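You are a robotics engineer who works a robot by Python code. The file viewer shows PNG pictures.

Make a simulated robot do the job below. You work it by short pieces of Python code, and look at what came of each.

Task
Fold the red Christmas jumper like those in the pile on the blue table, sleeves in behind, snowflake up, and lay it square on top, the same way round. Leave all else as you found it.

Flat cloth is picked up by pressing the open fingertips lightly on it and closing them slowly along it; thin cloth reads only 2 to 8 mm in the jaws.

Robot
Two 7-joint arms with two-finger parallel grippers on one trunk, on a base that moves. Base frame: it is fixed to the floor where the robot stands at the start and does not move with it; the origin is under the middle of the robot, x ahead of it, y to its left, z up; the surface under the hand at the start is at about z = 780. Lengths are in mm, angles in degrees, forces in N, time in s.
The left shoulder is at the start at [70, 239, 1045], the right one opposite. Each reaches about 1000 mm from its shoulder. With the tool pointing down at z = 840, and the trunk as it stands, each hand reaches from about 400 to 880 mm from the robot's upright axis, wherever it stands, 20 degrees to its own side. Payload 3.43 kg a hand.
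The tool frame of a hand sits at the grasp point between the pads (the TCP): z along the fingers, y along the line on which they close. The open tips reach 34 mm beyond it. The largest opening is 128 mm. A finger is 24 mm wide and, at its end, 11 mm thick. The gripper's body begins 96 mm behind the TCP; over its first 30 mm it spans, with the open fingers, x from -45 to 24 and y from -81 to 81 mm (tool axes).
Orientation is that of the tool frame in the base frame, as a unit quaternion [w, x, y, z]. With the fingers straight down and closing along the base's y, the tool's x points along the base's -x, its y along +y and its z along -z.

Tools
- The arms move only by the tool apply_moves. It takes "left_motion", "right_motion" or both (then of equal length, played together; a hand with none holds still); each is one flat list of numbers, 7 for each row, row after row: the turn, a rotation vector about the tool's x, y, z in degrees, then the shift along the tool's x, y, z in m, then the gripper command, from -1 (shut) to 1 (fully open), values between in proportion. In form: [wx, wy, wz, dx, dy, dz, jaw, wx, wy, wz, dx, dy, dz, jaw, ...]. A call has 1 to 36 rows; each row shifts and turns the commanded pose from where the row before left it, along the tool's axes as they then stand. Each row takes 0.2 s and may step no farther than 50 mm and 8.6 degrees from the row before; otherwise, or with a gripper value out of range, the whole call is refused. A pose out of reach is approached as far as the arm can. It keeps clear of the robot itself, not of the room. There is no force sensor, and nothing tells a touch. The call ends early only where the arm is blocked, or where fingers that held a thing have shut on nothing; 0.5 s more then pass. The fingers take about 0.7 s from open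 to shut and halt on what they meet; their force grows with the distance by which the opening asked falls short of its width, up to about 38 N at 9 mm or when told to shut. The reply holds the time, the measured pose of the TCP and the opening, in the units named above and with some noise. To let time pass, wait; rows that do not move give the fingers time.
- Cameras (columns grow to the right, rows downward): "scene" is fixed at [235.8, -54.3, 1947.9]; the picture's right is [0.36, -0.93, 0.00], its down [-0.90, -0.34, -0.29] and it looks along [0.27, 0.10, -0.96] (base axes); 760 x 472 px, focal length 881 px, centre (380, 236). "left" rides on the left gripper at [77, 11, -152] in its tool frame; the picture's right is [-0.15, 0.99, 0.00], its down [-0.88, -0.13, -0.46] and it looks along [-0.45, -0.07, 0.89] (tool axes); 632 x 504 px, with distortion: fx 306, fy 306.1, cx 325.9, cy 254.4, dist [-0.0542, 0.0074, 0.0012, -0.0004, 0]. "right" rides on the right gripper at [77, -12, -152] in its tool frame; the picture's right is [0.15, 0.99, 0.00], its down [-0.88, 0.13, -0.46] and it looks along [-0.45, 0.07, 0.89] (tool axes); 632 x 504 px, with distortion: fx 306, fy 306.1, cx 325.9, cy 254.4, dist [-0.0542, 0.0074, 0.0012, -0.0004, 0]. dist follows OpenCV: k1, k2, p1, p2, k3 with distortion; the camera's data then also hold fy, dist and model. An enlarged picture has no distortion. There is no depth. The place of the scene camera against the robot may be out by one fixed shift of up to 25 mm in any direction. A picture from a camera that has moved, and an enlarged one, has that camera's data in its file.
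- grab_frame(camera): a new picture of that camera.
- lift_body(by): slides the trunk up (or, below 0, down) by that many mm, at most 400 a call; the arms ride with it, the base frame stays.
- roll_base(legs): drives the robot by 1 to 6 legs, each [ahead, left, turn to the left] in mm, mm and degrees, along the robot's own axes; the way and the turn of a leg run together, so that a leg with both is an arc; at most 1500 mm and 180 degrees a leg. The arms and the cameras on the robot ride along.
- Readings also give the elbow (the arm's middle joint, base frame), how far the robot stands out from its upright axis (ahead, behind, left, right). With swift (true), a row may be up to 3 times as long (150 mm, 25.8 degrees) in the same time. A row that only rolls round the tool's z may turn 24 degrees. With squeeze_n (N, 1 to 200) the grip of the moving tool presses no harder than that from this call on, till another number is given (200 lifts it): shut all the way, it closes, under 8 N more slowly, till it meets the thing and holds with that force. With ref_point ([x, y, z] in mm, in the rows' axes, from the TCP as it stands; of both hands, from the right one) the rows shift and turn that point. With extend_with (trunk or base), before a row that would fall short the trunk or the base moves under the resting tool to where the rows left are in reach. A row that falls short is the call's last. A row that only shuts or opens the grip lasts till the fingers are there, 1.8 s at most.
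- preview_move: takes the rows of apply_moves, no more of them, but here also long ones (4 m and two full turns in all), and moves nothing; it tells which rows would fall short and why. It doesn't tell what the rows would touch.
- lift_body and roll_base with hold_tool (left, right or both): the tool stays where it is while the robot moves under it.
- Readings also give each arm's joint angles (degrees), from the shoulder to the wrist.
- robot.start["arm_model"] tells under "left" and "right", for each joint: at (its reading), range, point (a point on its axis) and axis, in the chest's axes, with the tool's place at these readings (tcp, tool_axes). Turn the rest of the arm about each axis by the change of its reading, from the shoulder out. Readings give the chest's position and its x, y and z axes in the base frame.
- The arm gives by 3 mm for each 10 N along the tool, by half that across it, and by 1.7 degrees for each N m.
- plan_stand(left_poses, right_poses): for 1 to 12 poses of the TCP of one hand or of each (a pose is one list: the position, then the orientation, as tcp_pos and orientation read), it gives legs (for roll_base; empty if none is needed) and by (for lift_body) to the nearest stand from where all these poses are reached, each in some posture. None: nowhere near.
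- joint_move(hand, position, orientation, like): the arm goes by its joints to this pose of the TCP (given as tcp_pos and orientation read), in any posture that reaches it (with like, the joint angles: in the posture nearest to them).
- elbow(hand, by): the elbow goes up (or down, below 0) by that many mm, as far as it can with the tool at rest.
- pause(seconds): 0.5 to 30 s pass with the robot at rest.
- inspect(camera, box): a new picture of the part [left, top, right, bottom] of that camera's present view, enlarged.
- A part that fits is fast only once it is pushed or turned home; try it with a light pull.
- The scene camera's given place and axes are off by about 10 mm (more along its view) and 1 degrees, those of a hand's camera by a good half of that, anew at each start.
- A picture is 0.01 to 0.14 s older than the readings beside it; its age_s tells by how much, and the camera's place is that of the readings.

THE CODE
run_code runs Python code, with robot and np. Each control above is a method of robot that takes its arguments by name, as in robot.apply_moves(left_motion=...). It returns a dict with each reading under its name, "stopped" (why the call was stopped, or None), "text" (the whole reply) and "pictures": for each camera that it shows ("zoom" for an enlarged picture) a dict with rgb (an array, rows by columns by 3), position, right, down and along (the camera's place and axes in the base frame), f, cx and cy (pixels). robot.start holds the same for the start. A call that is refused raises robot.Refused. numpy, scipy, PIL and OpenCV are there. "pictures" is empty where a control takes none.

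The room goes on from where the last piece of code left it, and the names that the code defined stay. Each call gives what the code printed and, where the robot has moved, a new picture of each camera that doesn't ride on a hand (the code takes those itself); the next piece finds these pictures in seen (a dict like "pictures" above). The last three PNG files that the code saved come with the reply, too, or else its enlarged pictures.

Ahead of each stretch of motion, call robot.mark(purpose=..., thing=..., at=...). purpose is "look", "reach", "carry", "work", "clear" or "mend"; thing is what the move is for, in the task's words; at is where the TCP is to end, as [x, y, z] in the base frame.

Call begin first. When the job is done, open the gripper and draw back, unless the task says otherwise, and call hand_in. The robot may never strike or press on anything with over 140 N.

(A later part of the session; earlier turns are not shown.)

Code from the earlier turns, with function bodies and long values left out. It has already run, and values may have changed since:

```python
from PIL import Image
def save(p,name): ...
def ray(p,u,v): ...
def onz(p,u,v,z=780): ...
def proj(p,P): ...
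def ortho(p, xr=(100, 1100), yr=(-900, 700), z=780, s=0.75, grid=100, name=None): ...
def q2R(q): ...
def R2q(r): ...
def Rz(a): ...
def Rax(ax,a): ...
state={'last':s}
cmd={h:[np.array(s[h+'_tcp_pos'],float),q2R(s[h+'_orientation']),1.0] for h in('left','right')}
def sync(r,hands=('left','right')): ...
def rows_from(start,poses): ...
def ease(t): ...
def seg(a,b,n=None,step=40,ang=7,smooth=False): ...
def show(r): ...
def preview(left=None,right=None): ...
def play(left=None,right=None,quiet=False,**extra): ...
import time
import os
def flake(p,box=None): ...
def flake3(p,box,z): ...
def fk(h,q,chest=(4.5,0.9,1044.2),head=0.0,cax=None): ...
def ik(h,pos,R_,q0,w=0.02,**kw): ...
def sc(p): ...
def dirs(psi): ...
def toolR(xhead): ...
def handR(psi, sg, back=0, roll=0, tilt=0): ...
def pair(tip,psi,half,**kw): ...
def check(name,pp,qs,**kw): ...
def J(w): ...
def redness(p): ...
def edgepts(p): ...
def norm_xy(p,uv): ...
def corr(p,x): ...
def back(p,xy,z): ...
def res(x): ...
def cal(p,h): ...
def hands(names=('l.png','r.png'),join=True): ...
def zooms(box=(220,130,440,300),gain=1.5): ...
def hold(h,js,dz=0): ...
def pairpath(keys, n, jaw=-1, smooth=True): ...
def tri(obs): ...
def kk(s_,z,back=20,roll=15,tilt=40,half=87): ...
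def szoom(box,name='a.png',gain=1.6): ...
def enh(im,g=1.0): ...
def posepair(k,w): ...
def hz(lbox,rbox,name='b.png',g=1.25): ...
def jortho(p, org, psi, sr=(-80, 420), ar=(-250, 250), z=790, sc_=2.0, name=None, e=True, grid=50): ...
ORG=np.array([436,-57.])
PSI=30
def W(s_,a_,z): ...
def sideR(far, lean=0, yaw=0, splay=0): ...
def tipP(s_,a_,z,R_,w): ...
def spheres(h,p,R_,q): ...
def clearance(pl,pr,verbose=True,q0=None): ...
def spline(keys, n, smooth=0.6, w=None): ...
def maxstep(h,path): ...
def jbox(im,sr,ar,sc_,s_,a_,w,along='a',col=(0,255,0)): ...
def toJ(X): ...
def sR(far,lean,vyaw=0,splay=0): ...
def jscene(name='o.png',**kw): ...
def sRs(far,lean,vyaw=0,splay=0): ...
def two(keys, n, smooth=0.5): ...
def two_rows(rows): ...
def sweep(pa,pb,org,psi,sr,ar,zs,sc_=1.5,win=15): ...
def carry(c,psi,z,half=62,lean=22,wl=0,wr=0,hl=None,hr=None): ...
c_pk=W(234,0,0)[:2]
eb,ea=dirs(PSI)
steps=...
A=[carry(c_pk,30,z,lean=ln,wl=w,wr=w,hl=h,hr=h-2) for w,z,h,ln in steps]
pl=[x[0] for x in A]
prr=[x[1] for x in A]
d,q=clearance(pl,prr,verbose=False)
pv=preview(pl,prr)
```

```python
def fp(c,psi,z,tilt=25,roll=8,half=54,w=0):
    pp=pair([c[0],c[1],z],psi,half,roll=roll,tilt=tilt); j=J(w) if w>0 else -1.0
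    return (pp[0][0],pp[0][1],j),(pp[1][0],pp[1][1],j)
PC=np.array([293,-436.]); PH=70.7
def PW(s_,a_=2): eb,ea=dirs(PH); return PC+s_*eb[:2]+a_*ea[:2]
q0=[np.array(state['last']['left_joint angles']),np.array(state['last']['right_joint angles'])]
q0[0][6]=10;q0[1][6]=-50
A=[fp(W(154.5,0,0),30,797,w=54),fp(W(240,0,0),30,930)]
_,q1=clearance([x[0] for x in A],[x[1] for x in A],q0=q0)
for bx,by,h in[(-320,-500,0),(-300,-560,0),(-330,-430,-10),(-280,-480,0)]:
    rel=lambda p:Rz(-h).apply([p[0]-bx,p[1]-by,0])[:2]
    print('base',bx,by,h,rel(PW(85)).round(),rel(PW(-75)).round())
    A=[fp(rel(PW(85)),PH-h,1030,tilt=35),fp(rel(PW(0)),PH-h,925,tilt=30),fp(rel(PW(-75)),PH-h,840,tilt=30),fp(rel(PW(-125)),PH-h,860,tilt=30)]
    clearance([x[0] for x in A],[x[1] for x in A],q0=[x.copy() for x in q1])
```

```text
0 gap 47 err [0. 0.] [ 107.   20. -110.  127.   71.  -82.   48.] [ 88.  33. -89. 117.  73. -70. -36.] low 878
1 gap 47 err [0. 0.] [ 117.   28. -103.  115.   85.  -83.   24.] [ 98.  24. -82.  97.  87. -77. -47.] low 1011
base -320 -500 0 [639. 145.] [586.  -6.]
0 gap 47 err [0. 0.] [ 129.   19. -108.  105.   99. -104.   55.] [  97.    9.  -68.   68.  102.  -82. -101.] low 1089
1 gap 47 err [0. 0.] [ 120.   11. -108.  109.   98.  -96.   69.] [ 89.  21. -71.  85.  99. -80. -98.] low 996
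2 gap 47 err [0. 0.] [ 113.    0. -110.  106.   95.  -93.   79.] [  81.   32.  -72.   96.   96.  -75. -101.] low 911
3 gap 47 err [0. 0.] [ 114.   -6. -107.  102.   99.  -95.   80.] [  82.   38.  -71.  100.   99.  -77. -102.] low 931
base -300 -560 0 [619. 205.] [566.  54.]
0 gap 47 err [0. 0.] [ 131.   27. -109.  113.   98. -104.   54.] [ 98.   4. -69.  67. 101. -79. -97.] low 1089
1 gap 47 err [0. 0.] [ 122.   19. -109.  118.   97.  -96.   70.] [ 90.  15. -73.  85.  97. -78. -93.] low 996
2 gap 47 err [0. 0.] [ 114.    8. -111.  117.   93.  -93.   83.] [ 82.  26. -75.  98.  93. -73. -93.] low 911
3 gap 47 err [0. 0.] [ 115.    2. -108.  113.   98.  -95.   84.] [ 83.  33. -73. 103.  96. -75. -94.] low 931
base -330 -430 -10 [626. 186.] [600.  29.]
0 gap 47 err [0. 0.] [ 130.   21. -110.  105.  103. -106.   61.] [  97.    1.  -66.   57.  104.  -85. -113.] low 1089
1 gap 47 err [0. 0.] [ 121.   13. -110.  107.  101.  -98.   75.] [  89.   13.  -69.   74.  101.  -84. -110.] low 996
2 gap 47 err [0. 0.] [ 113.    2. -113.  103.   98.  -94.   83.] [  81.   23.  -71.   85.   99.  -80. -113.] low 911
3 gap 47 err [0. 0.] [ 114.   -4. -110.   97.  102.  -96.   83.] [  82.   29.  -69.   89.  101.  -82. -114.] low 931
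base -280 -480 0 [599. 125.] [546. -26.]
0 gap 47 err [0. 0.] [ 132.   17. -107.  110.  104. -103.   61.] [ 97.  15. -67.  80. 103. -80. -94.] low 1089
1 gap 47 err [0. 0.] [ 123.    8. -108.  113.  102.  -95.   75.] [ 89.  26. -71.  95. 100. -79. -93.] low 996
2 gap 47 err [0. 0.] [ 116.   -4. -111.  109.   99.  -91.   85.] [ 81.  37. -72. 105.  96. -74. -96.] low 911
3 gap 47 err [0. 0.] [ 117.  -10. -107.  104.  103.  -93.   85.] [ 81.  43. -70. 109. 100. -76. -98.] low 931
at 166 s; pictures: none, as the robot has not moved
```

```python
hv=fp(W(148,0,0),30,835,tilt=25,roll=9,half=56,w=54)
kl=[tuple(cmd['left']),tipP(180,100,858,Rax(ea,-12)*Rax(eb,-16)*toolR(PSI+45),42),hv[0]]
kr=[tuple(cmd['right']),tipP(180,-100,858,Rax(ea,-12)*Rax(eb,16)*toolR(PSI+225),42),hv[1]]
pl=spline(kl,14,w=[1,1],smooth=0.35); prr=spline(kr,14,w=[1,1],smooth=0.35); print(maxstep('left',pl),maxstep('right',prr))
d,q=clearance(pl,prr,verbose=False); print(d,q[0].round(),q[1].round())
pv=preview(pl,prr)
if 'every row is in reach' in pv['text'] and d>25 and max(maxstep('left',pl)[1],maxstep('right',prr)[1])<8.6:
    robot.mark(purpose='reach',thing="the folded red jumper's fold",at=[float(x) for x in hv[0][0]])
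    play(pl,prr); La,Rb=hands()
    b=robot.inspect(camera='left',box=[240,110,520,350])['pictures']['zoom']; c=robot.inspect(camera='right',box=[130,110,410,350])['pictures']['zoom']
    Image.fromarray(np.clip(np.hstack([b['rgb']*1.25,c['rgb']*1.6]),0,255).astype(np.uint8)).save('b.png')
    a1=jortho(cal(b,'left'),ORG,PSI,sr=(90,260),ar=(-10,130),z=797,sc_=3.5,grid=25,e=False); jbox(a1,(90,260),(-10,130),3.5,154.5,54,49,'s')
    a2=jortho(cal(c,'right'),ORG,PSI,sr=(90,260),ar=(-130,10),z=797,sc_=3.5,grid=25,e=False); jbox(a2,(90,260),(-130,10),3.5,154.5,-54,49,'s')
    Image.fromarray(np.clip(np.hstack([a1*1.25,a2*1.6]),0,255).astype(np.uint8)).save('o.png')
```

```text
(np.float64(10.4), np.float64(7.4)) (np.float64(10.5), np.float64(8.4))
57.25176335472129 [ 110.   21. -107.  129.   75.  -83.   47.] [ 94.  34. -90. 117.  79. -68. -36.]
every row is in reach
left [520.1, 61.9, 866.1] [0.175, 0.502, 0.833, 0.15] w 52.4 J [112.5, 20.5, -108.2, 129.5, 75.8, -81.5, 48.0] elb [455.0, 360.0, 1192.0]
right [582.8, -43.8, 865.6] [-0.225, 0.851, -0.472, 0.042] w 54.2 J [94.7, 34.5, -90.1, 117.9, 79.1, -68.4, -35.6] elb [440.0, -455.0, 1074.0]
t 169.1 stopped None base [-0.6, 1.4, -0.2] chest [4.4, -0.3, 1043.8]
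at 169 s; pictures: scene, hands.png, b.png, o.png
```

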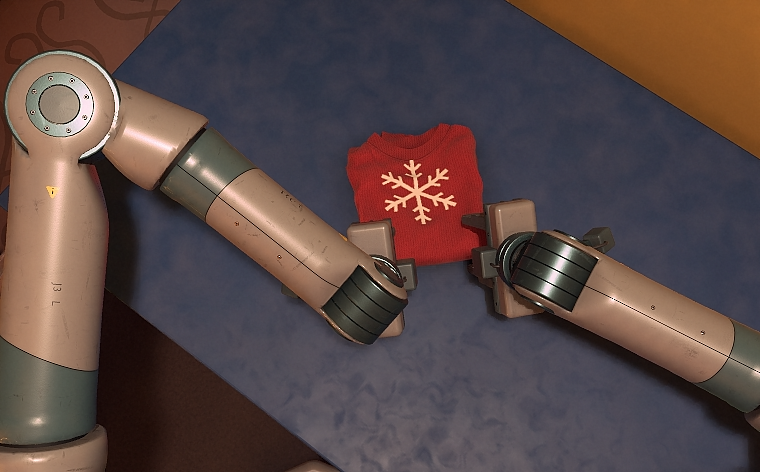

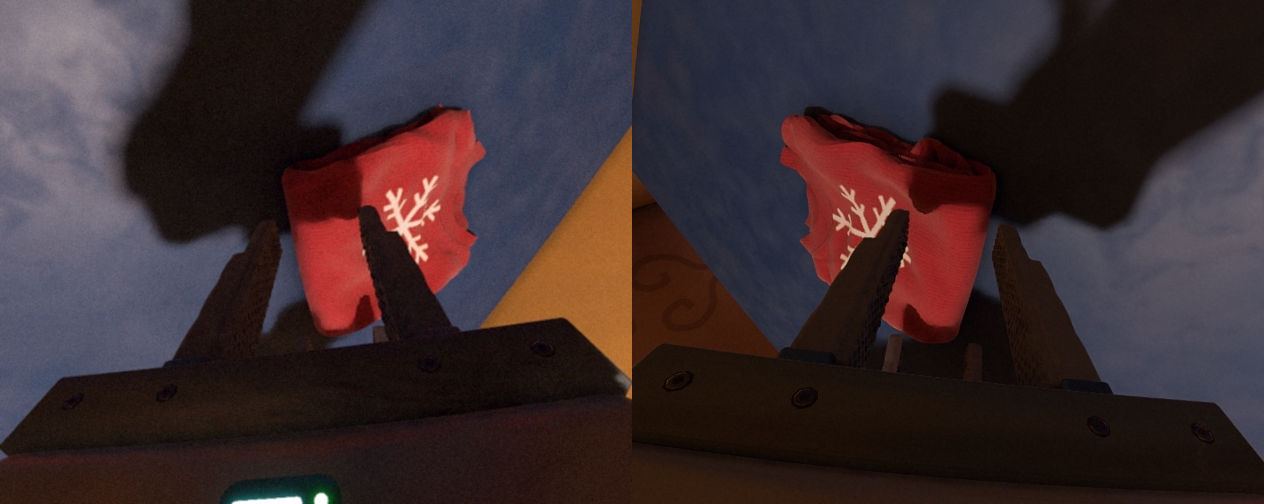

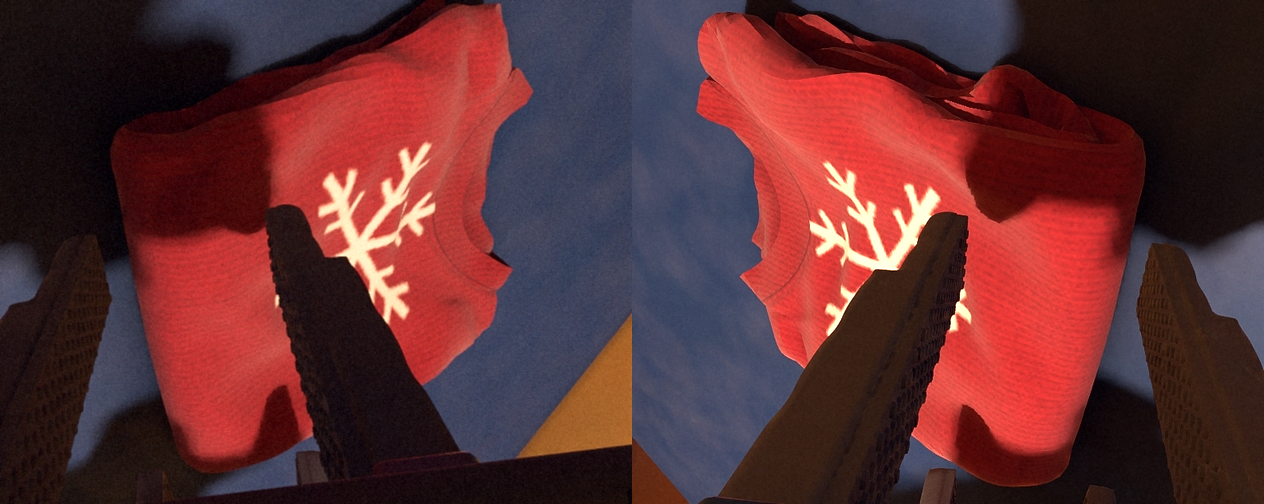

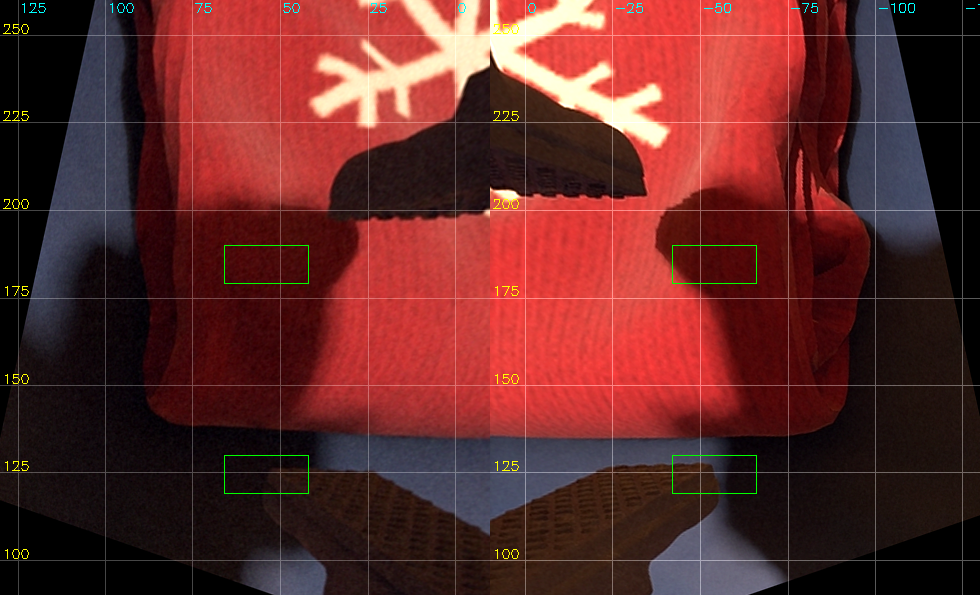

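```python
TL=30
g=fp(W(153.8,0.5,0),30,799.5,tilt=TL,roll=8,half=55,w=49)
pl=seg(cmd['left'],g[0],n=5,smooth=True); prr=seg(cmd['right'],g[1],n=5,smooth=True)
d,q=clearance(pl,prr,verbose=False); print(d)
robot.mark(purpose='reach',thing="the folded red jumper's fold",at=[float(x) for x in g[0][0]])
r=play(pl,prr); print(g[0][0],g[1][0])
zooms((200,100,460,320),1.5); os.replace('zooms.png','z_before.png')
steps=[(43,156.0,798.0),(37,158.2,796.5),(31,160.4,795.0),(25,162.5,794.0),(19,164.6,794.0),(13,166,794.6),(0,166.3,795.2)]
A=[fp(W(s_,0.5,0),30,z,tilt=TL,roll=8,half=55,w=w) for w,s_,z in steps]
if r['stopped'] is None:
    play([x[0] for x in A],[x[1] for x in A]); print(A[-1][0][0],A[-1][1][0]); La,Rb=hands(); zooms((200,100,460,320),1.5);
```

```text
49.07454659715921
left [523.2, 62.7, 829.1] [0.189, 0.498, 0.825, 0.189] w 49.5 J [109.1, 17.0, -112.4, 130.3, 67.9, -84.6, 53.5] elb [470.0, 336.0, 1169.0]
right [584.3, -40.6, 829.1] [-0.258, 0.843, -0.466, 0.07] w 51.2 J [90.8, 35.3, -92.8, 121.2, 67.6, -64.5, -30.9] elb [438.0, -461.0, 1048.0]
t 171.0 stopped None base [-0.6, 1.4, -0.2] chest [4.4, -0.5, 1043.9]
[524.49961022  63.64506432 828.65830834] [584.23149565 -39.81359608 828.65830834]
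left [534.2, 69.1, 826.8] [0.191, 0.498, 0.824, 0.191] w 10.5 J [108.7, 18.2, -113.1, 129.2, 66.7, -83.8, 51.6] elb [468.0, 345.0, 1166.0]
right [594.9, -33.5, 826.2] [-0.26, 0.843, -0.466, 0.07] w 9.2 J [90.3, 34.2, -92.8, 118.8, 67.6, -63.9, -32.1] elb [443.0, -453.0, 1045.0]
t 174.0 stopped None base [-0.6, 1.4, -0.2] chest [3.5, -0.4, 1043.9]
[535.32492776  69.89506432 824.35830834] [595.0568132  -33.56359608 824.35830834]
at 174 s; pictures: scene, z_before.png, hands.png, zooms.png
```

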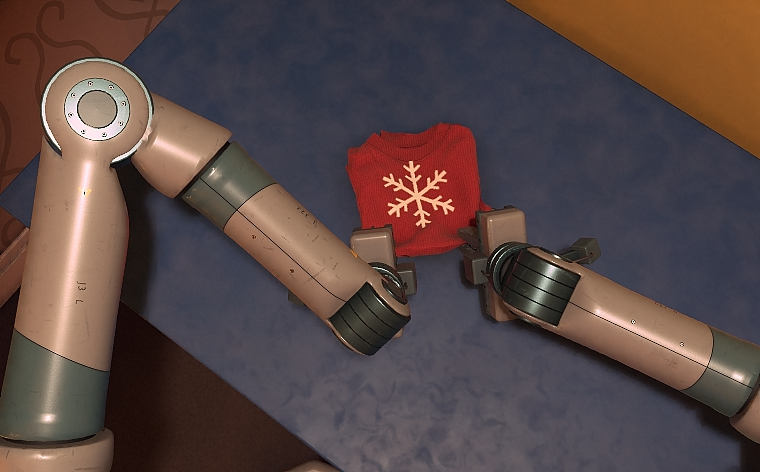

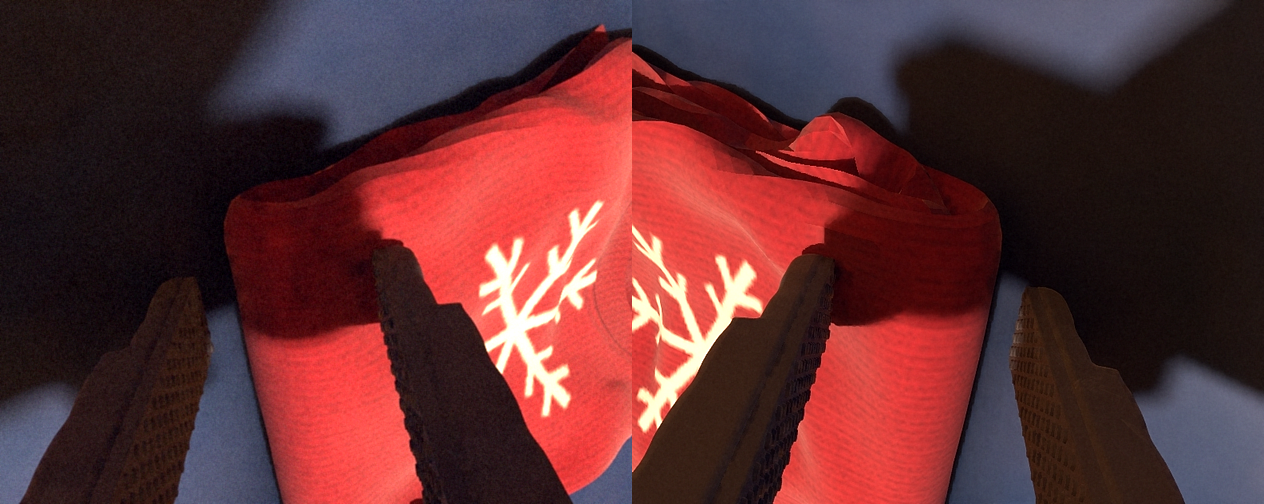

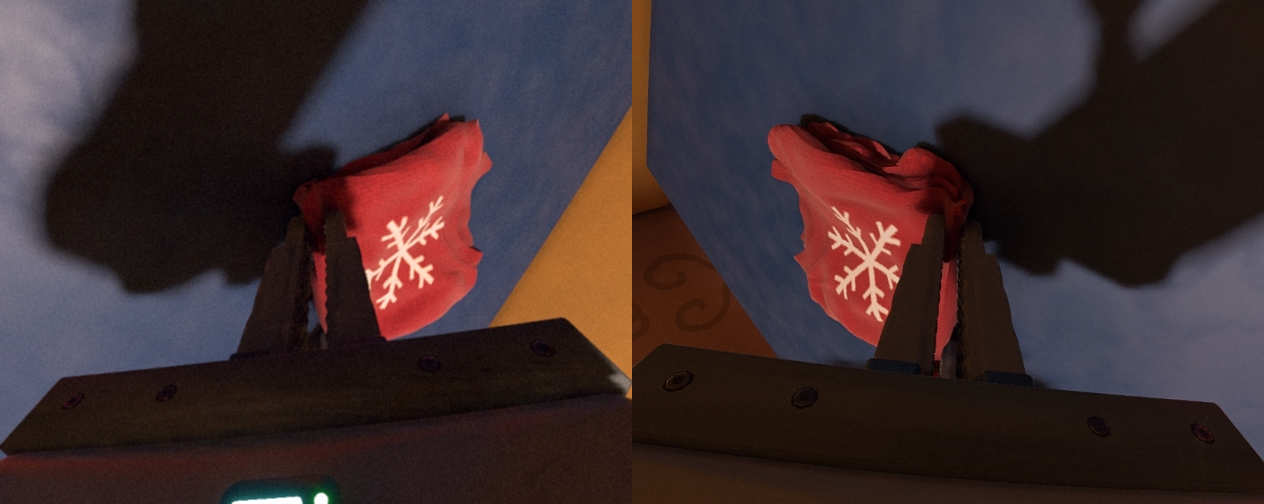

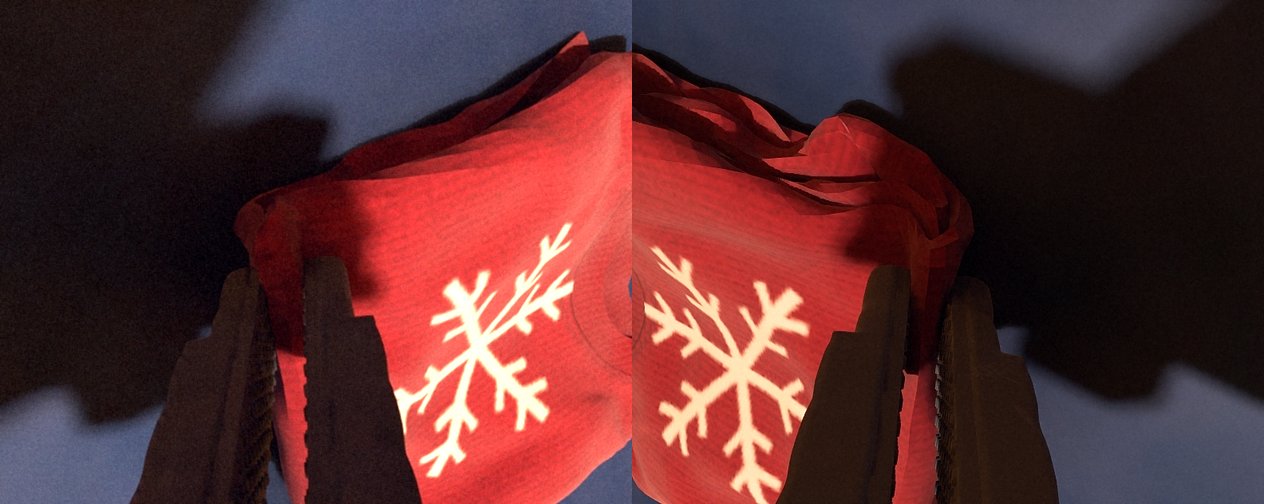

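```python
cs_=W(166.3,0.5,0); c1=W(172,0.5,0); c2=W(165,-5,0)
keys=[[cs_[0],cs_[1],795.2,30,55,0,8,30],[c1[0],c1[1],850,30,55,0,9,38],[c2[0],c2[1],910,34,55,0,9,44]]
pl,prr=pairpath(keys,7)
d,q=clearance(pl,prr,verbose=False); print(d,q[0].round(),q[1].round())
pv=preview(pl,prr)
if 'every row is in reach' in pv['text'] and d>25:
    robot.mark(purpose='carry',thing="the folded red jumper",at=[float(x) for x in pl[-1][0]])
    play(pl,prr); La,Rb=hands(); zooms((160,100,480,350),1.4); szoom([330,110,520,300]);
```

```text
51.05747486094275 [ 120.   12. -109.  130.   74.  -95.   56.] [ 95.  40. -87. 124.  67. -59. -36.]
every row is in reach
left [527.5, 57.1, 934.5] [0.239, 0.459, 0.802, 0.298] w 9.9 J [120.5, 11.1, -108.9, 130.5, 74.7, -95.0, 57.3] elb [443.0, 292.0, 1252.0]
right [596.0, -42.1, 934.4] [-0.366, 0.829, -0.409, 0.109] w 8.7 J [95.1, 40.7, -86.0, 125.0, 67.1, -59.2, -35.3] elb [414.0, -494.0, 1077.0]
t 176.9 stopped None base [-0.6, 1.4, -0.2] chest [4.3, -0.8, 1044.2]
at 177 s; pictures: scene, hands.png, zooms.png, a.png
```

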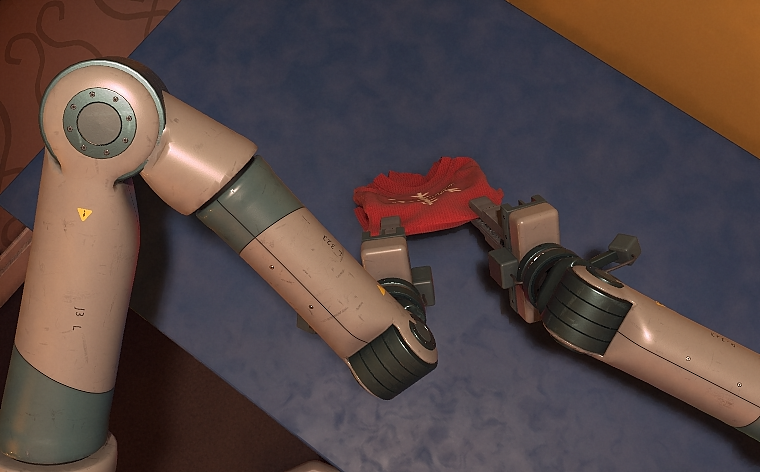

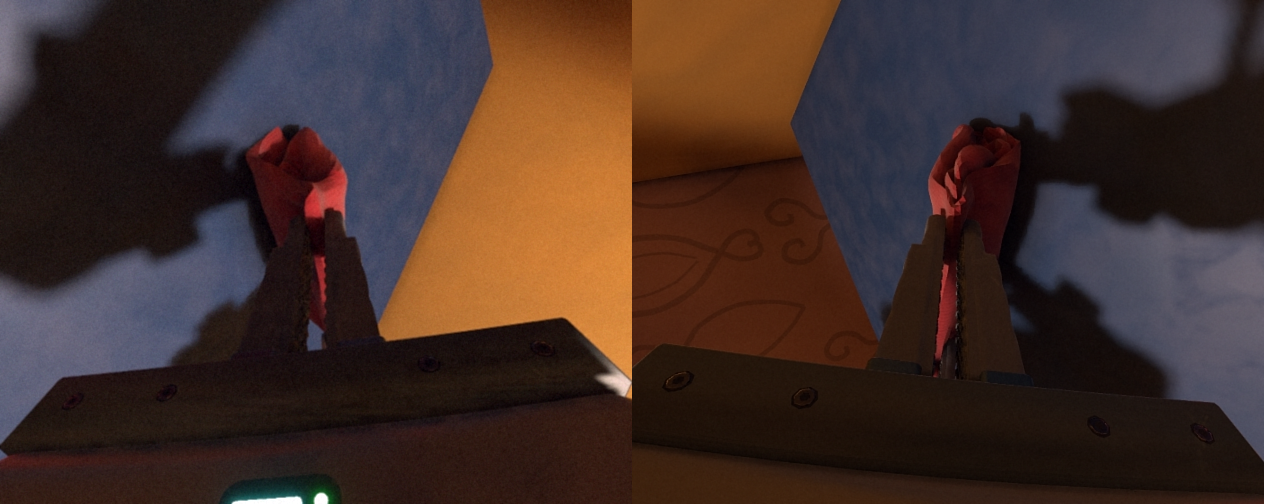

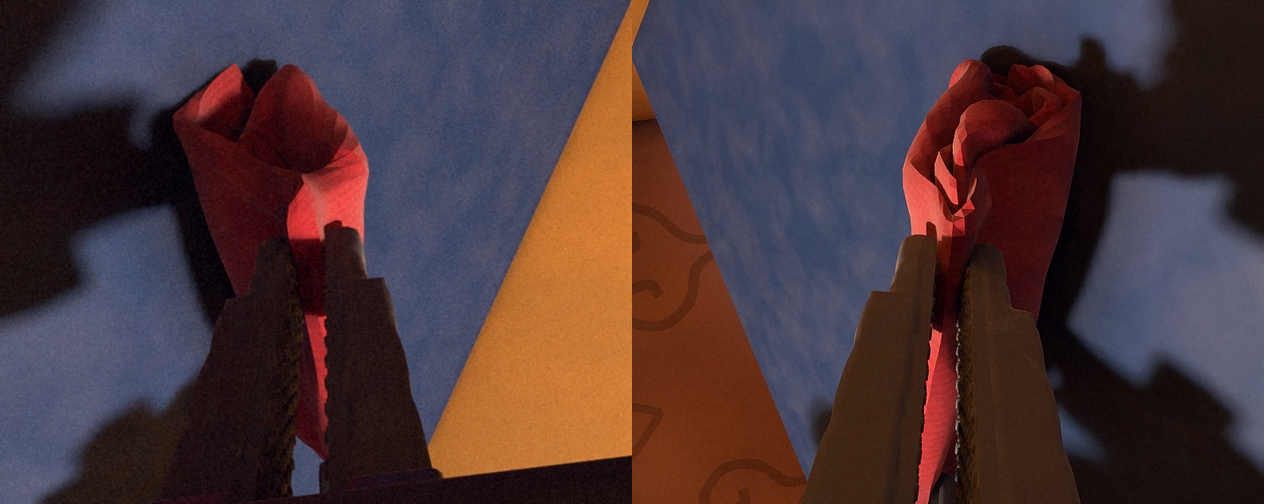

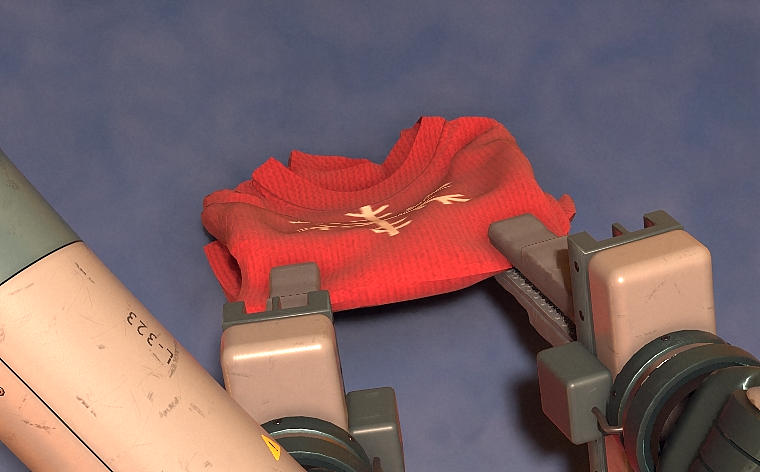

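```python
keys=[[c2[0],c2[1],910,34,55,0,9,44],[c2[0]+12,c2[1]+8,975,37,55,0,9,46],[604,85,1028,56,55,0,9,45],[610,124,1040,70.7,55,0,9,44]]
pl,prr=pairpath(keys,12); print(maxstep('left',pl),maxstep('right',prr))
d,q=clearance(pl,prr,verbose=False); print(d,q[0].round(),q[1].round())
pv=preview(pl,prr)
if 'every row is in reach' in pv['text'] and d>25:
    robot.mark(purpose='carry',thing="the folded red jumper",at=[float(x) for x in pl[-1][0]])
    play(pl,prr); La,Rb=hands(); zooms((160,20,480,300),1.4); szoom([240,20,520,260]);
```

```text
(np.float64(19.0), np.float64(5.2)) (np.float64(22.8), np.float64(5.2))
55.25176335472116 [ 131.   13. -108.  109.   99. -109.   61.] [ 98.  19. -73.  82. 109. -68. -99.]
every row is in reach
left [544.5, 121.5, 1065.1] [0.137, 0.185, 0.906, 0.356] w 9.5 J [139.4, 9.7, -117.1, 110.2, 104.6, -98.4, 59.5] elb [359.0, 283.0, 1359.0]
right [658.9, 81.5, 1064.4] [-0.384, 0.915, -0.125, -0.007] w 8.3 J [98.9, 20.5, -74.1, 84.1, 109.9, -66.3, -98.9] elb [476.0, -360.0, 1117.0]
t 180.3 stopped None base [-0.6, 1.4, -0.2] chest [4.7, -0.2, 1043.9]
at 182 s; pictures: scene, hands.png, zooms.png, a.png
```

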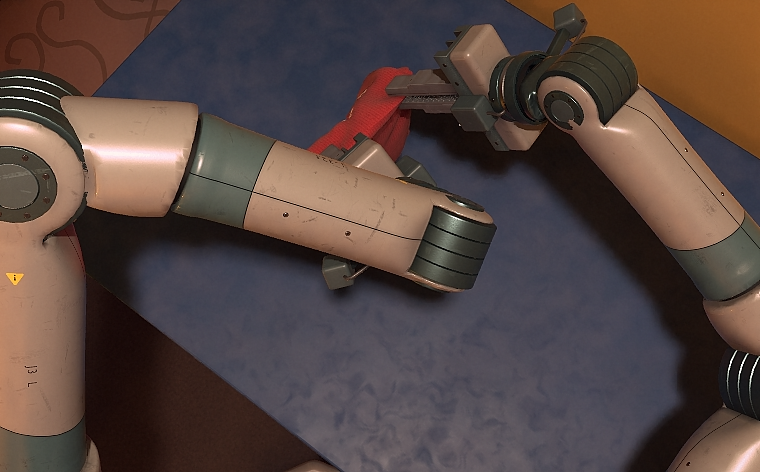

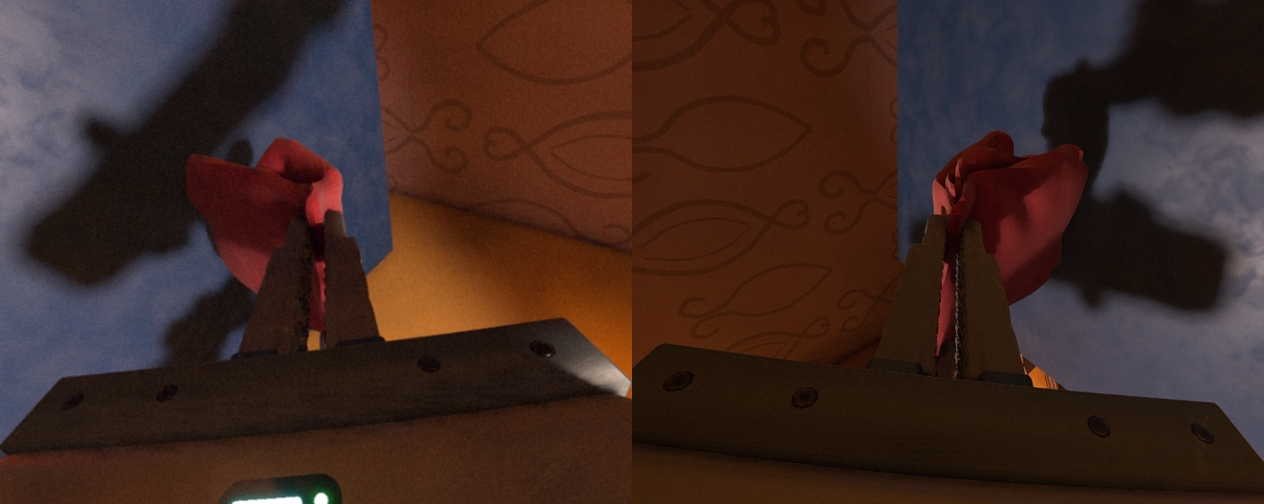

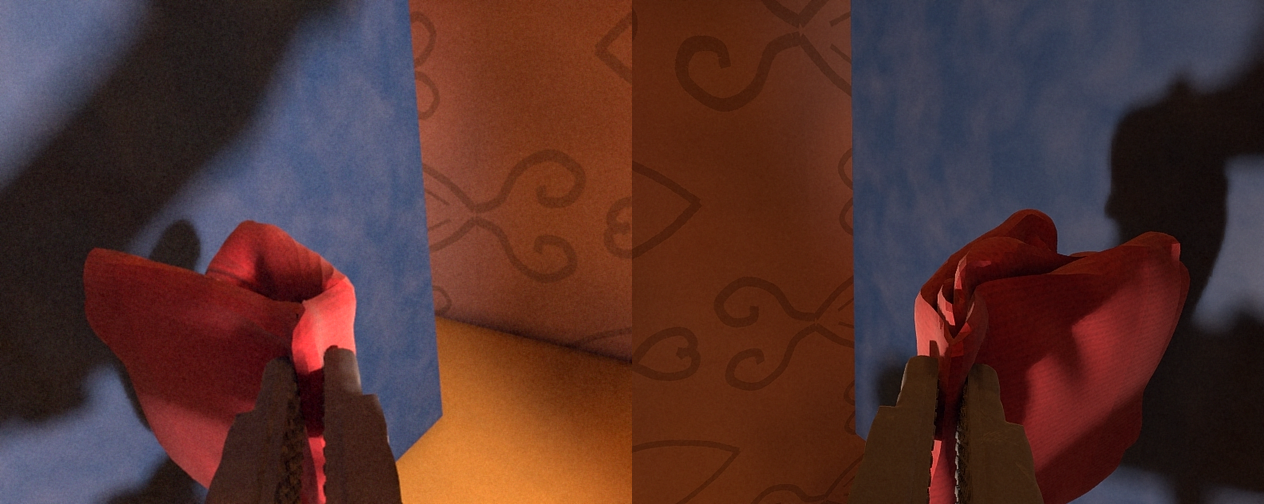

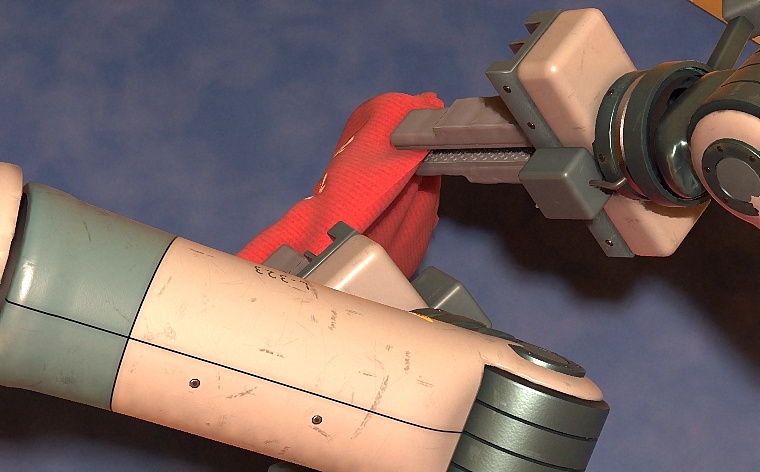

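```python
Lx,Rx,Sx=cal(La,'left'),cal(Rb,'right'),cal(seen['scene'],'scene')
ebp,eap=dirs(70.7); C=np.array([610,124,1040.])
def rel(X): d=np.array(X)-C; return np.array([d@ebp,d@eap,d[2]]).round()
for nm,p,uv in[('L hem corner',Lx,(190,157)),('L hem b',Lx,(188,195)),('L hem c',Lx,(207,222)),('L hem d',Lx,(218,258)),('L shoulder',Lx,(283,140)),('L sh2',Lx,(258,165)),('R hem corner',Rx,(448,147)),('R hem b',Rx,(455,168)),('R hem c',Rx,(430,240)),('R hem d',Rx,(425,270)),('R shoulder',Rx,(365,133))]:
    print(nm,[tuple(rel(onz(p,*uv,z))) for z in(900,870,850)])
for uv in[(409,100),(407,130),(398,155)]: print('scene',[tuple(rel(onz(Sx,*uv,z))) for z in(900,870,850)])
Image.fromarray(np.hstack([enh(robot.inspect(camera='left',box=[170,125,360,300])['pictures']['zoom']['rgb'],1.5),enh(robot.inspect(camera='right',box=[290,120,480,310])['pictures']['zoom']['rgb'],1.7)])).save('b.png')
```

```text
L hem corner [(np.float64(-14.0), np.float64(91.0), np.float64(-140.0)), (np.float64(-3.0), np.float64(83.0), np.float64(-170.0)), (np.float64(4.0), np.float64(78.0), np.float64(-190.0))]
L hem b [(np.float64(-29.0), np.float64(61.0), np.float64(-140.0)), (np.float64(-20.0), np.float64(50.0), np.float64(-170.0)), (np.float64(-14.0), np.float64(43.0), np.float64(-190.0))]
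L hem c [(np.float64(-23.0), np.float64(29.0), np.float64(-140.0)), (np.float64(-13.0), np.float64(15.0), np.float64(-170.0)), (np.float64(-7.0), np.float64(5.0), np.float64(-190.0))]
L hem d [(np.float64(-27.0), np.float64(-13.0), np.float64(-140.0)), (np.float64(-18.0), np.float64(-32.0), np.float64(-170.0)), (np.float64(-12.0), np.float64(-44.0), np.float64(-190.0))]
L shoulder [(np.float64(88.0), np.float64(73.0), np.float64(-140.0)), (np.float64(109.0), np.float64(63.0), np.float64(-170.0)), (np.float64(124.0), np.float64(57.0), np.float64(-190.0))]
L sh2 [(np.float64(50.0), np.float64(59.0), np.float64(-140.0)), (np.float64(67.0), np.float64(48.0), np.float64(-170.0)), (np.float64(79.0), np.float64(41.0), np.float64(-190.0))]
R hem corner [(np.float64(-4.0), np.float64(-97.0), np.float64(-140.0)), (np.float64(9.0), np.float64(-90.0), np.float64(-170.0)), (np.float64(17.0), np.float64(-85.0), np.float64(-190.0))]
R hem b [(np.float64(-16.0), np.float64(-83.0), np.float64(-140.0)), (np.float64(-5.0), np.float64(-74.0), np.float64(-170.0)), (np.float64(2.0), np.float64(-69.0), np.float64(-190.0))]
R hem c [(np.float64(-20.0), np.float64(-10.0), np.float64(-140.0)), (np.float64(-10.0), np.float64(7.0), np.float64(-170.0)), (np.float64(-3.0), np.float64(18.0), np.float64(-190.0))]
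R hem d [(np.float64(-28.0), np.float64(23.0), np.float64(-140.0)), (np.float64(-18.0), np.float64(44.0), np.float64(-170.0)), (np.float64(-11.0), np.float64(58.0), np.float64(-190.0))]
R shoulder [(np.float64(86.0), np.float64(-82.0), np.float64(-140.0)), (np.float64(109.0), np.float64(-72.0), np.float64(-170.0)), (np.float64(124.0), np.float64(-66.0), np.float64(-190.0))]
scene [(np.float64(27.0), np.float64(-111.0), np.float64(-140.0)), (np.float64(37.0), np.float64(-123.0), np.float64(-170.0)), (np.float64(43.0), np.float64(-132.0), np.float64(-190.0))]
scene [(np.float64(1.0), np.float64(-76.0), np.float64(-140.0)), (np.float64(10.0), np.float64(-88.0), np.float64(-170.0)), (np.float64(15.0), np.float64(-95.0), np.float64(-190.0))]
scene [(np.float64(-13.0), np.float64(-42.0), np.float64(-140.0)), (np.float64(-5.0), np.float64(-52.0), np.float64(-170.0)), (np.float64(0.0), np.float64(-59.0), np.float64(-190.0))]
at 182 s; pictures: b.png
```

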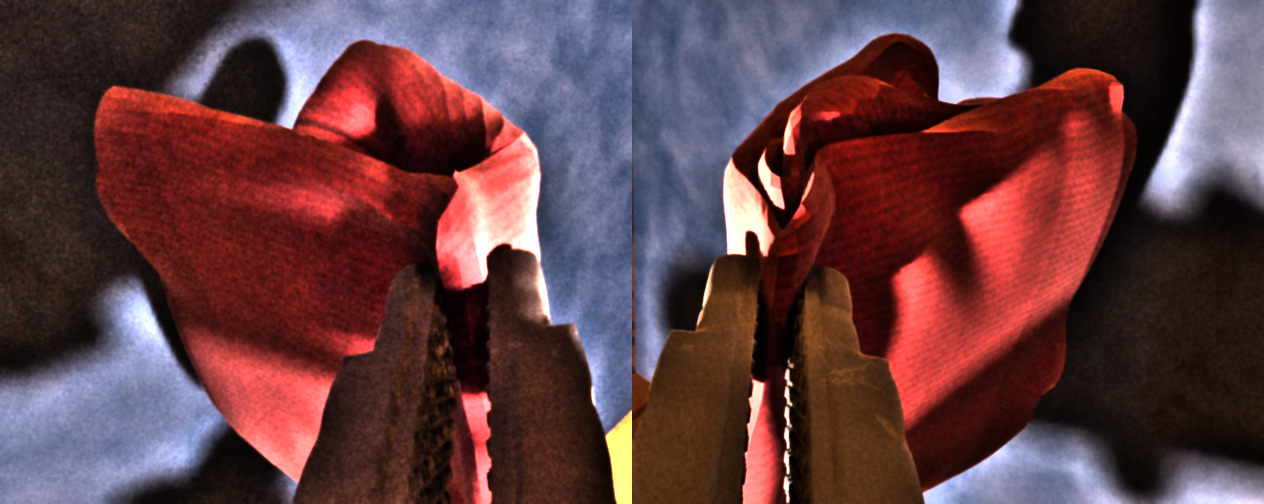

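```python
for bx,by in[(-281,-448),(-300,-470)]:
    rel2=lambda p:np.array([p[0]-bx,p[1]-by])
    A=[fp(rel2(PW(s_)),PH,826+h,tilt=t,roll=9,half=55) for s_,h,t in[(118,170,44),(65,165,44),(10,130,43),(-35,90,42),(-65,50,40),(-81,14,38),(-115,20,38),(-135,60,30)]]
    print(bx,by); clearance([x[0] for x in A],[x[1] for x in A])
    pv=robot.preview_move(left_motion=rows_from(cmd['left'],[x[0] for x in A]),right_motion=rows_from(cmd['right'],[x[1] for x in A])); print(pv['text'])
```

```text
-281 -448
0 gap 55 err [0. 0.] [ 135.    9. -119.  112.  102.  -96.   64.] [  95.   21.  -76.   85.  108.  -64. -100.] low 1033
1 gap 55 err [0. 0.] [ 135.    2. -117.  109.  105.  -96.   67.] [  94.   28.  -75.   92.  109.  -64. -100.] low 1028
2 gap 55 err [0. 0.] [ 132.   -5. -116.  107.  107.  -95.   72.] [  92.   35.  -75.   99.  108.  -64. -101.] low 995
3 gap 55 err [0. 0.] [ 129.  -11. -115.  104.  108.  -93.   77.] [  88.   41.  -76.  104.  108.  -63. -104.] low 958
4 gap 55 err [0. 0.] [ 125.  -14. -116.  103.  107.  -91.   80.] [  85.   44.  -78.  106.  106.  -62. -106.] low 923
5 gap 55 err [0. 0.] [ 122.  -16. -117.  102.  105.  -88.   83.] [  83.   46.  -79.  107.  104.  -62. -107.] low 892
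6 gap 55 err [0. 0.] [ 122.  -20. -115.   98.  107.  -90.   82.] [  83.   50.  -78.  109.  106.  -63. -109.] low 898
7 gap 55 err [0. 0.] [ 125.  -15. -109.   98.  109.  -89.   81.] [  91.   48.  -79.  107.  109.  -73. -105.] low 956
every row is in reach
-300 -470
0 gap 55 err [0. 0.] [ 135.   11. -121.  111.   99.  -95.   61.] [  95.   17.  -76.   79.  108.  -64. -102.] low 1033
1 gap 55 err [0. 0.] [ 134.    5. -118.  109.  103.  -96.   64.] [  95.   24.  -75.   87.  109.  -65. -102.] low 1028
2 gap 55 err [0. 0.] [ 131.   -2. -117.  107.  105.  -95.   70.] [  92.   31.  -76.   94.  108.  -64. -102.] low 995
3 gap 55 err [0. 0.] [ 128.   -8. -117.  105.  105.  -93.   75.] [  88.   37.  -77.  100.  107.  -63. -104.] low 958
4 gap 55 err [0. 0.] [ 124.  -11. -117.  104.  104.  -91.   79.] [  86.   41.  -78.  102.  106.  -62. -106.] low 923
5 gap 55 err [0. 0.] [ 121.  -13. -118.  103.  103.  -88.   81.] [  84.   42.  -80.  103.  104.  -62. -107.] low 892
6 gap 55 err [0. 0.] [ 121.  -17. -116.   99.  105.  -90.   81.] [  84.   46.  -79.  105.  106.  -63. -109.] low 898
7 gap 55 err [0. 0.] [ 124.  -12. -110.   99.  108.  -89.   79.] [  91.   45.  -80.  104.  108.  -73. -105.] low 956
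every row is in reach
at 182 s; pictures: scene
```

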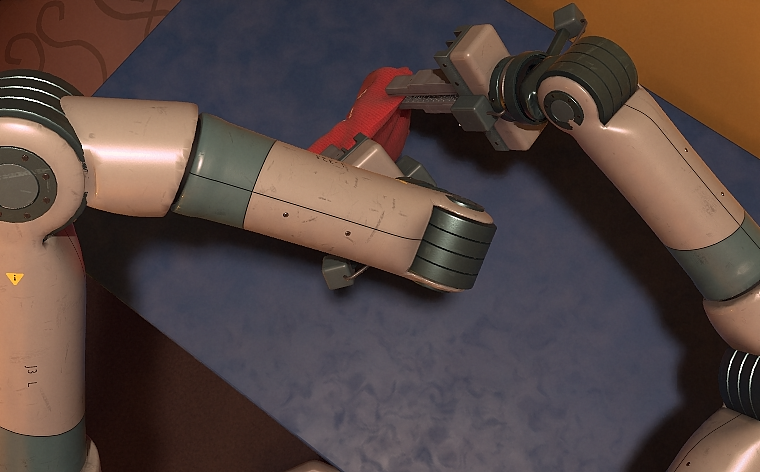

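```python
robot.mark(purpose='carry',thing="the folded red jumper",at=[544.5-285,121.5-450,1065.0])
b0=np.array(state['last']['robot x, y, heading'])
r=robot.roll_base(legs=[[-235,-200,0],[-50,-250,0]]); state['last']=r; show(r); print(r['text'][:200])
b1=np.array(r['robot x, y, heading'])
def ride(b0,b1):
    dR=Rz(b1[2]-b0[2])
    for h in('left','right'):
        p=cmd[h][0]-[b0[0],b0[1],0]; cmd[h][0]=dR.apply(p)+[b1[0],b1[1],0]; cmd[h][1]=dR*cmd[h][1]
ride(b0,b1); print(cmd['left'][0],cmd['right'][0])
La,Rb=hands()
```

```text
left [263.5, -322.9, 1065.4] [0.137, 0.185, 0.906, 0.356] w 9.5 J [139.4, 9.7, -117.1, 110.3, 104.6, -98.4, 59.5] elb [79.0, -161.0, 1359.0]
right [378.5, -362.5, 1065.1] [-0.383, 0.915, -0.127, -0.01] w 8.3 J [99.0, 20.3, -74.1, 83.8, 110.1, -66.6, -98.9] elb [196.0, -802.0, 1118.0]
t 185.8 stopped None base [-279.7, -444.8, -0.0] chest [-276.2, -444.9, 1043.9]
t: 185.8
left_tcp_pos: [263.5, -322.9, 1065.4]
left_orientation: [0.137, 0.185, 0.906, 0.356]
left_grip_width: 9.5
left_joint angles: [139.4, 9.7, -117.1, 110.3, 104.6, -98.4, 59.5]
left_elbow: [79.0,
[ 265.83695908 -322.37536655 1064.15644015] [ 379.83327469 -361.85013011 1064.15644015]
at 187 s; pictures: scene, hands.png
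```

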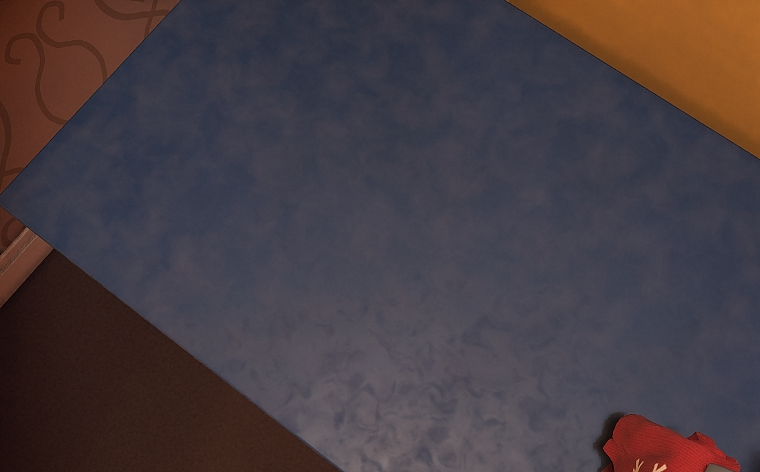

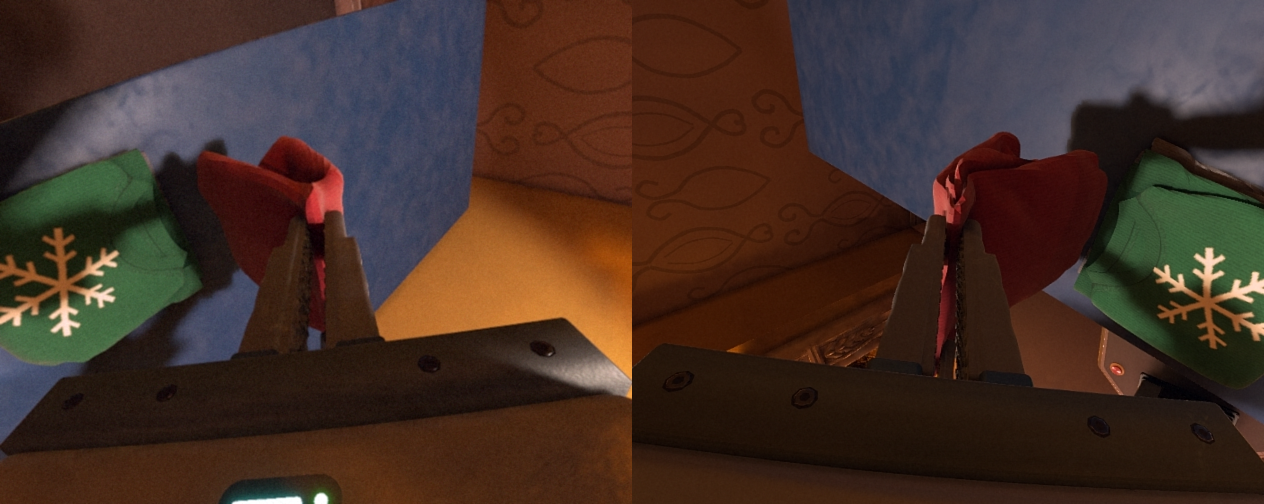

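```python
Lx,Rx=cal(La,'left'),cal(Rb,'right'); Lpile,Rpile=Lx,Rx
def relP(X): d=np.array(X,float)-[PC[0],PC[1],0]; return np.array([d@ebp,d@eap,d[2]]).round(1)
for nm,u1,u2 in[('flake centre',(63,283),(577,301)),('flake top',(118,248),(522,270))]:
    X,e_=tri([(Lx,u1),(Rx,u2)]); print(nm,relP(X),e_)
ims=[]
for z in(822,):
    ims=[jortho(p,PC,PH,sr=(-130,200),ar=(-130,130),z=z,sc_=2.4,grid=25,e=False) for p in(Lx,Rx)]
Image.fromarray(np.clip(np.hstack([ims[0]*1.2,ims[1]*1.5]),0,255).astype(np.uint8)).save('o.png')
C=(cmd['left'][0]+cmd['left'][1].apply([0,0,34])+cmd['right'][0]+cmd['right'][1].apply([0,0,34]))/2; print('pinch',relP(C))
for nm,p,uv in[('L hem corner',Lx,(201,153)),('L hem b',Lx,(199,190)),('L hem d',Lx,(232,258)),('R hem corner',Rx,(464,153)),('R hem b',Rx,(475,176)),('R hem c',Rx,(450,250))]:
    print(nm,[relP(onz(p,*uv,z)).tolist() for z in(880,860)])
```

```text
flake centre [-31.6  13.  827.6] [0.5, 0.5]
flake top [ 24.7  16.3 819.9] [1.3, 1.3]
pinch [ 121.8    3.  1040. ]
L hem corner [[126.6, 90.1, 880.0], [134.4, 84.9, 860.0]]
L hem b [[111.1, 58.1, 880.0], [117.9, 50.9, 860.0]]
L hem d [[116.0, -30.4, 880.0], [123.1, -43.7, 860.0]]
R hem corner [[110.7, -87.7, 880.0], [117.7, -82.8, 860.0]]
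R hem b [[93.5, -72.8, 880.0], [99.3, -66.9, 860.0]]
R hem c [[85.9, 4.6, 880.0], [91.1, 16.0, 860.0]]
at 187 s; pictures: o.png
```

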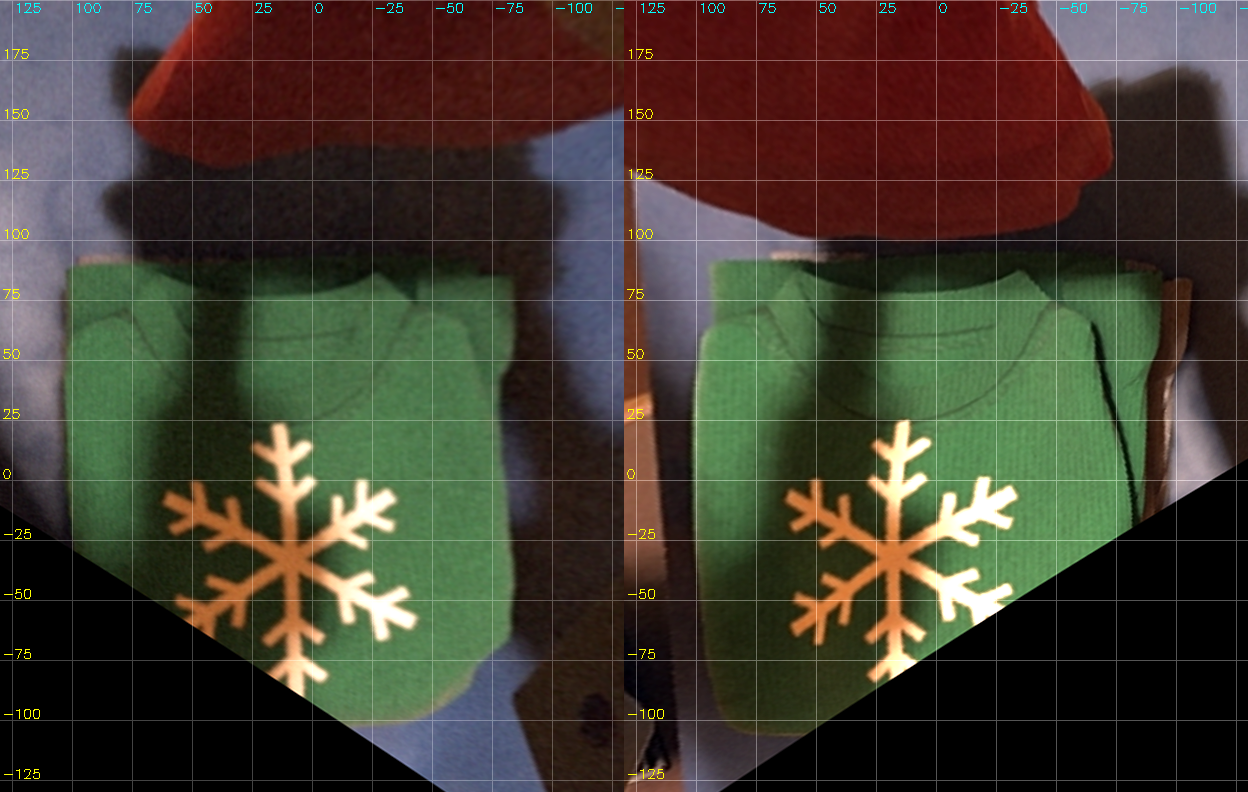

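```python
time.sleep(1.0)
La,Rb=hands(); Lx,Rx=cal(La,'left'),cal(Rb,'right')
ims=[jortho(p,PC,PH,sr=(40,230),ar=(-130,130),z=862,sc_=2.4,grid=25,e=False) for p in(Lx,Rx)]
Image.fromarray(np.clip(np.hstack([ims[0]*1.5,ims[1]*1.8]),0,255).astype(np.uint8)).save('o.png')
```

```text
at 190 s; pictures: hands.png, o.png
```

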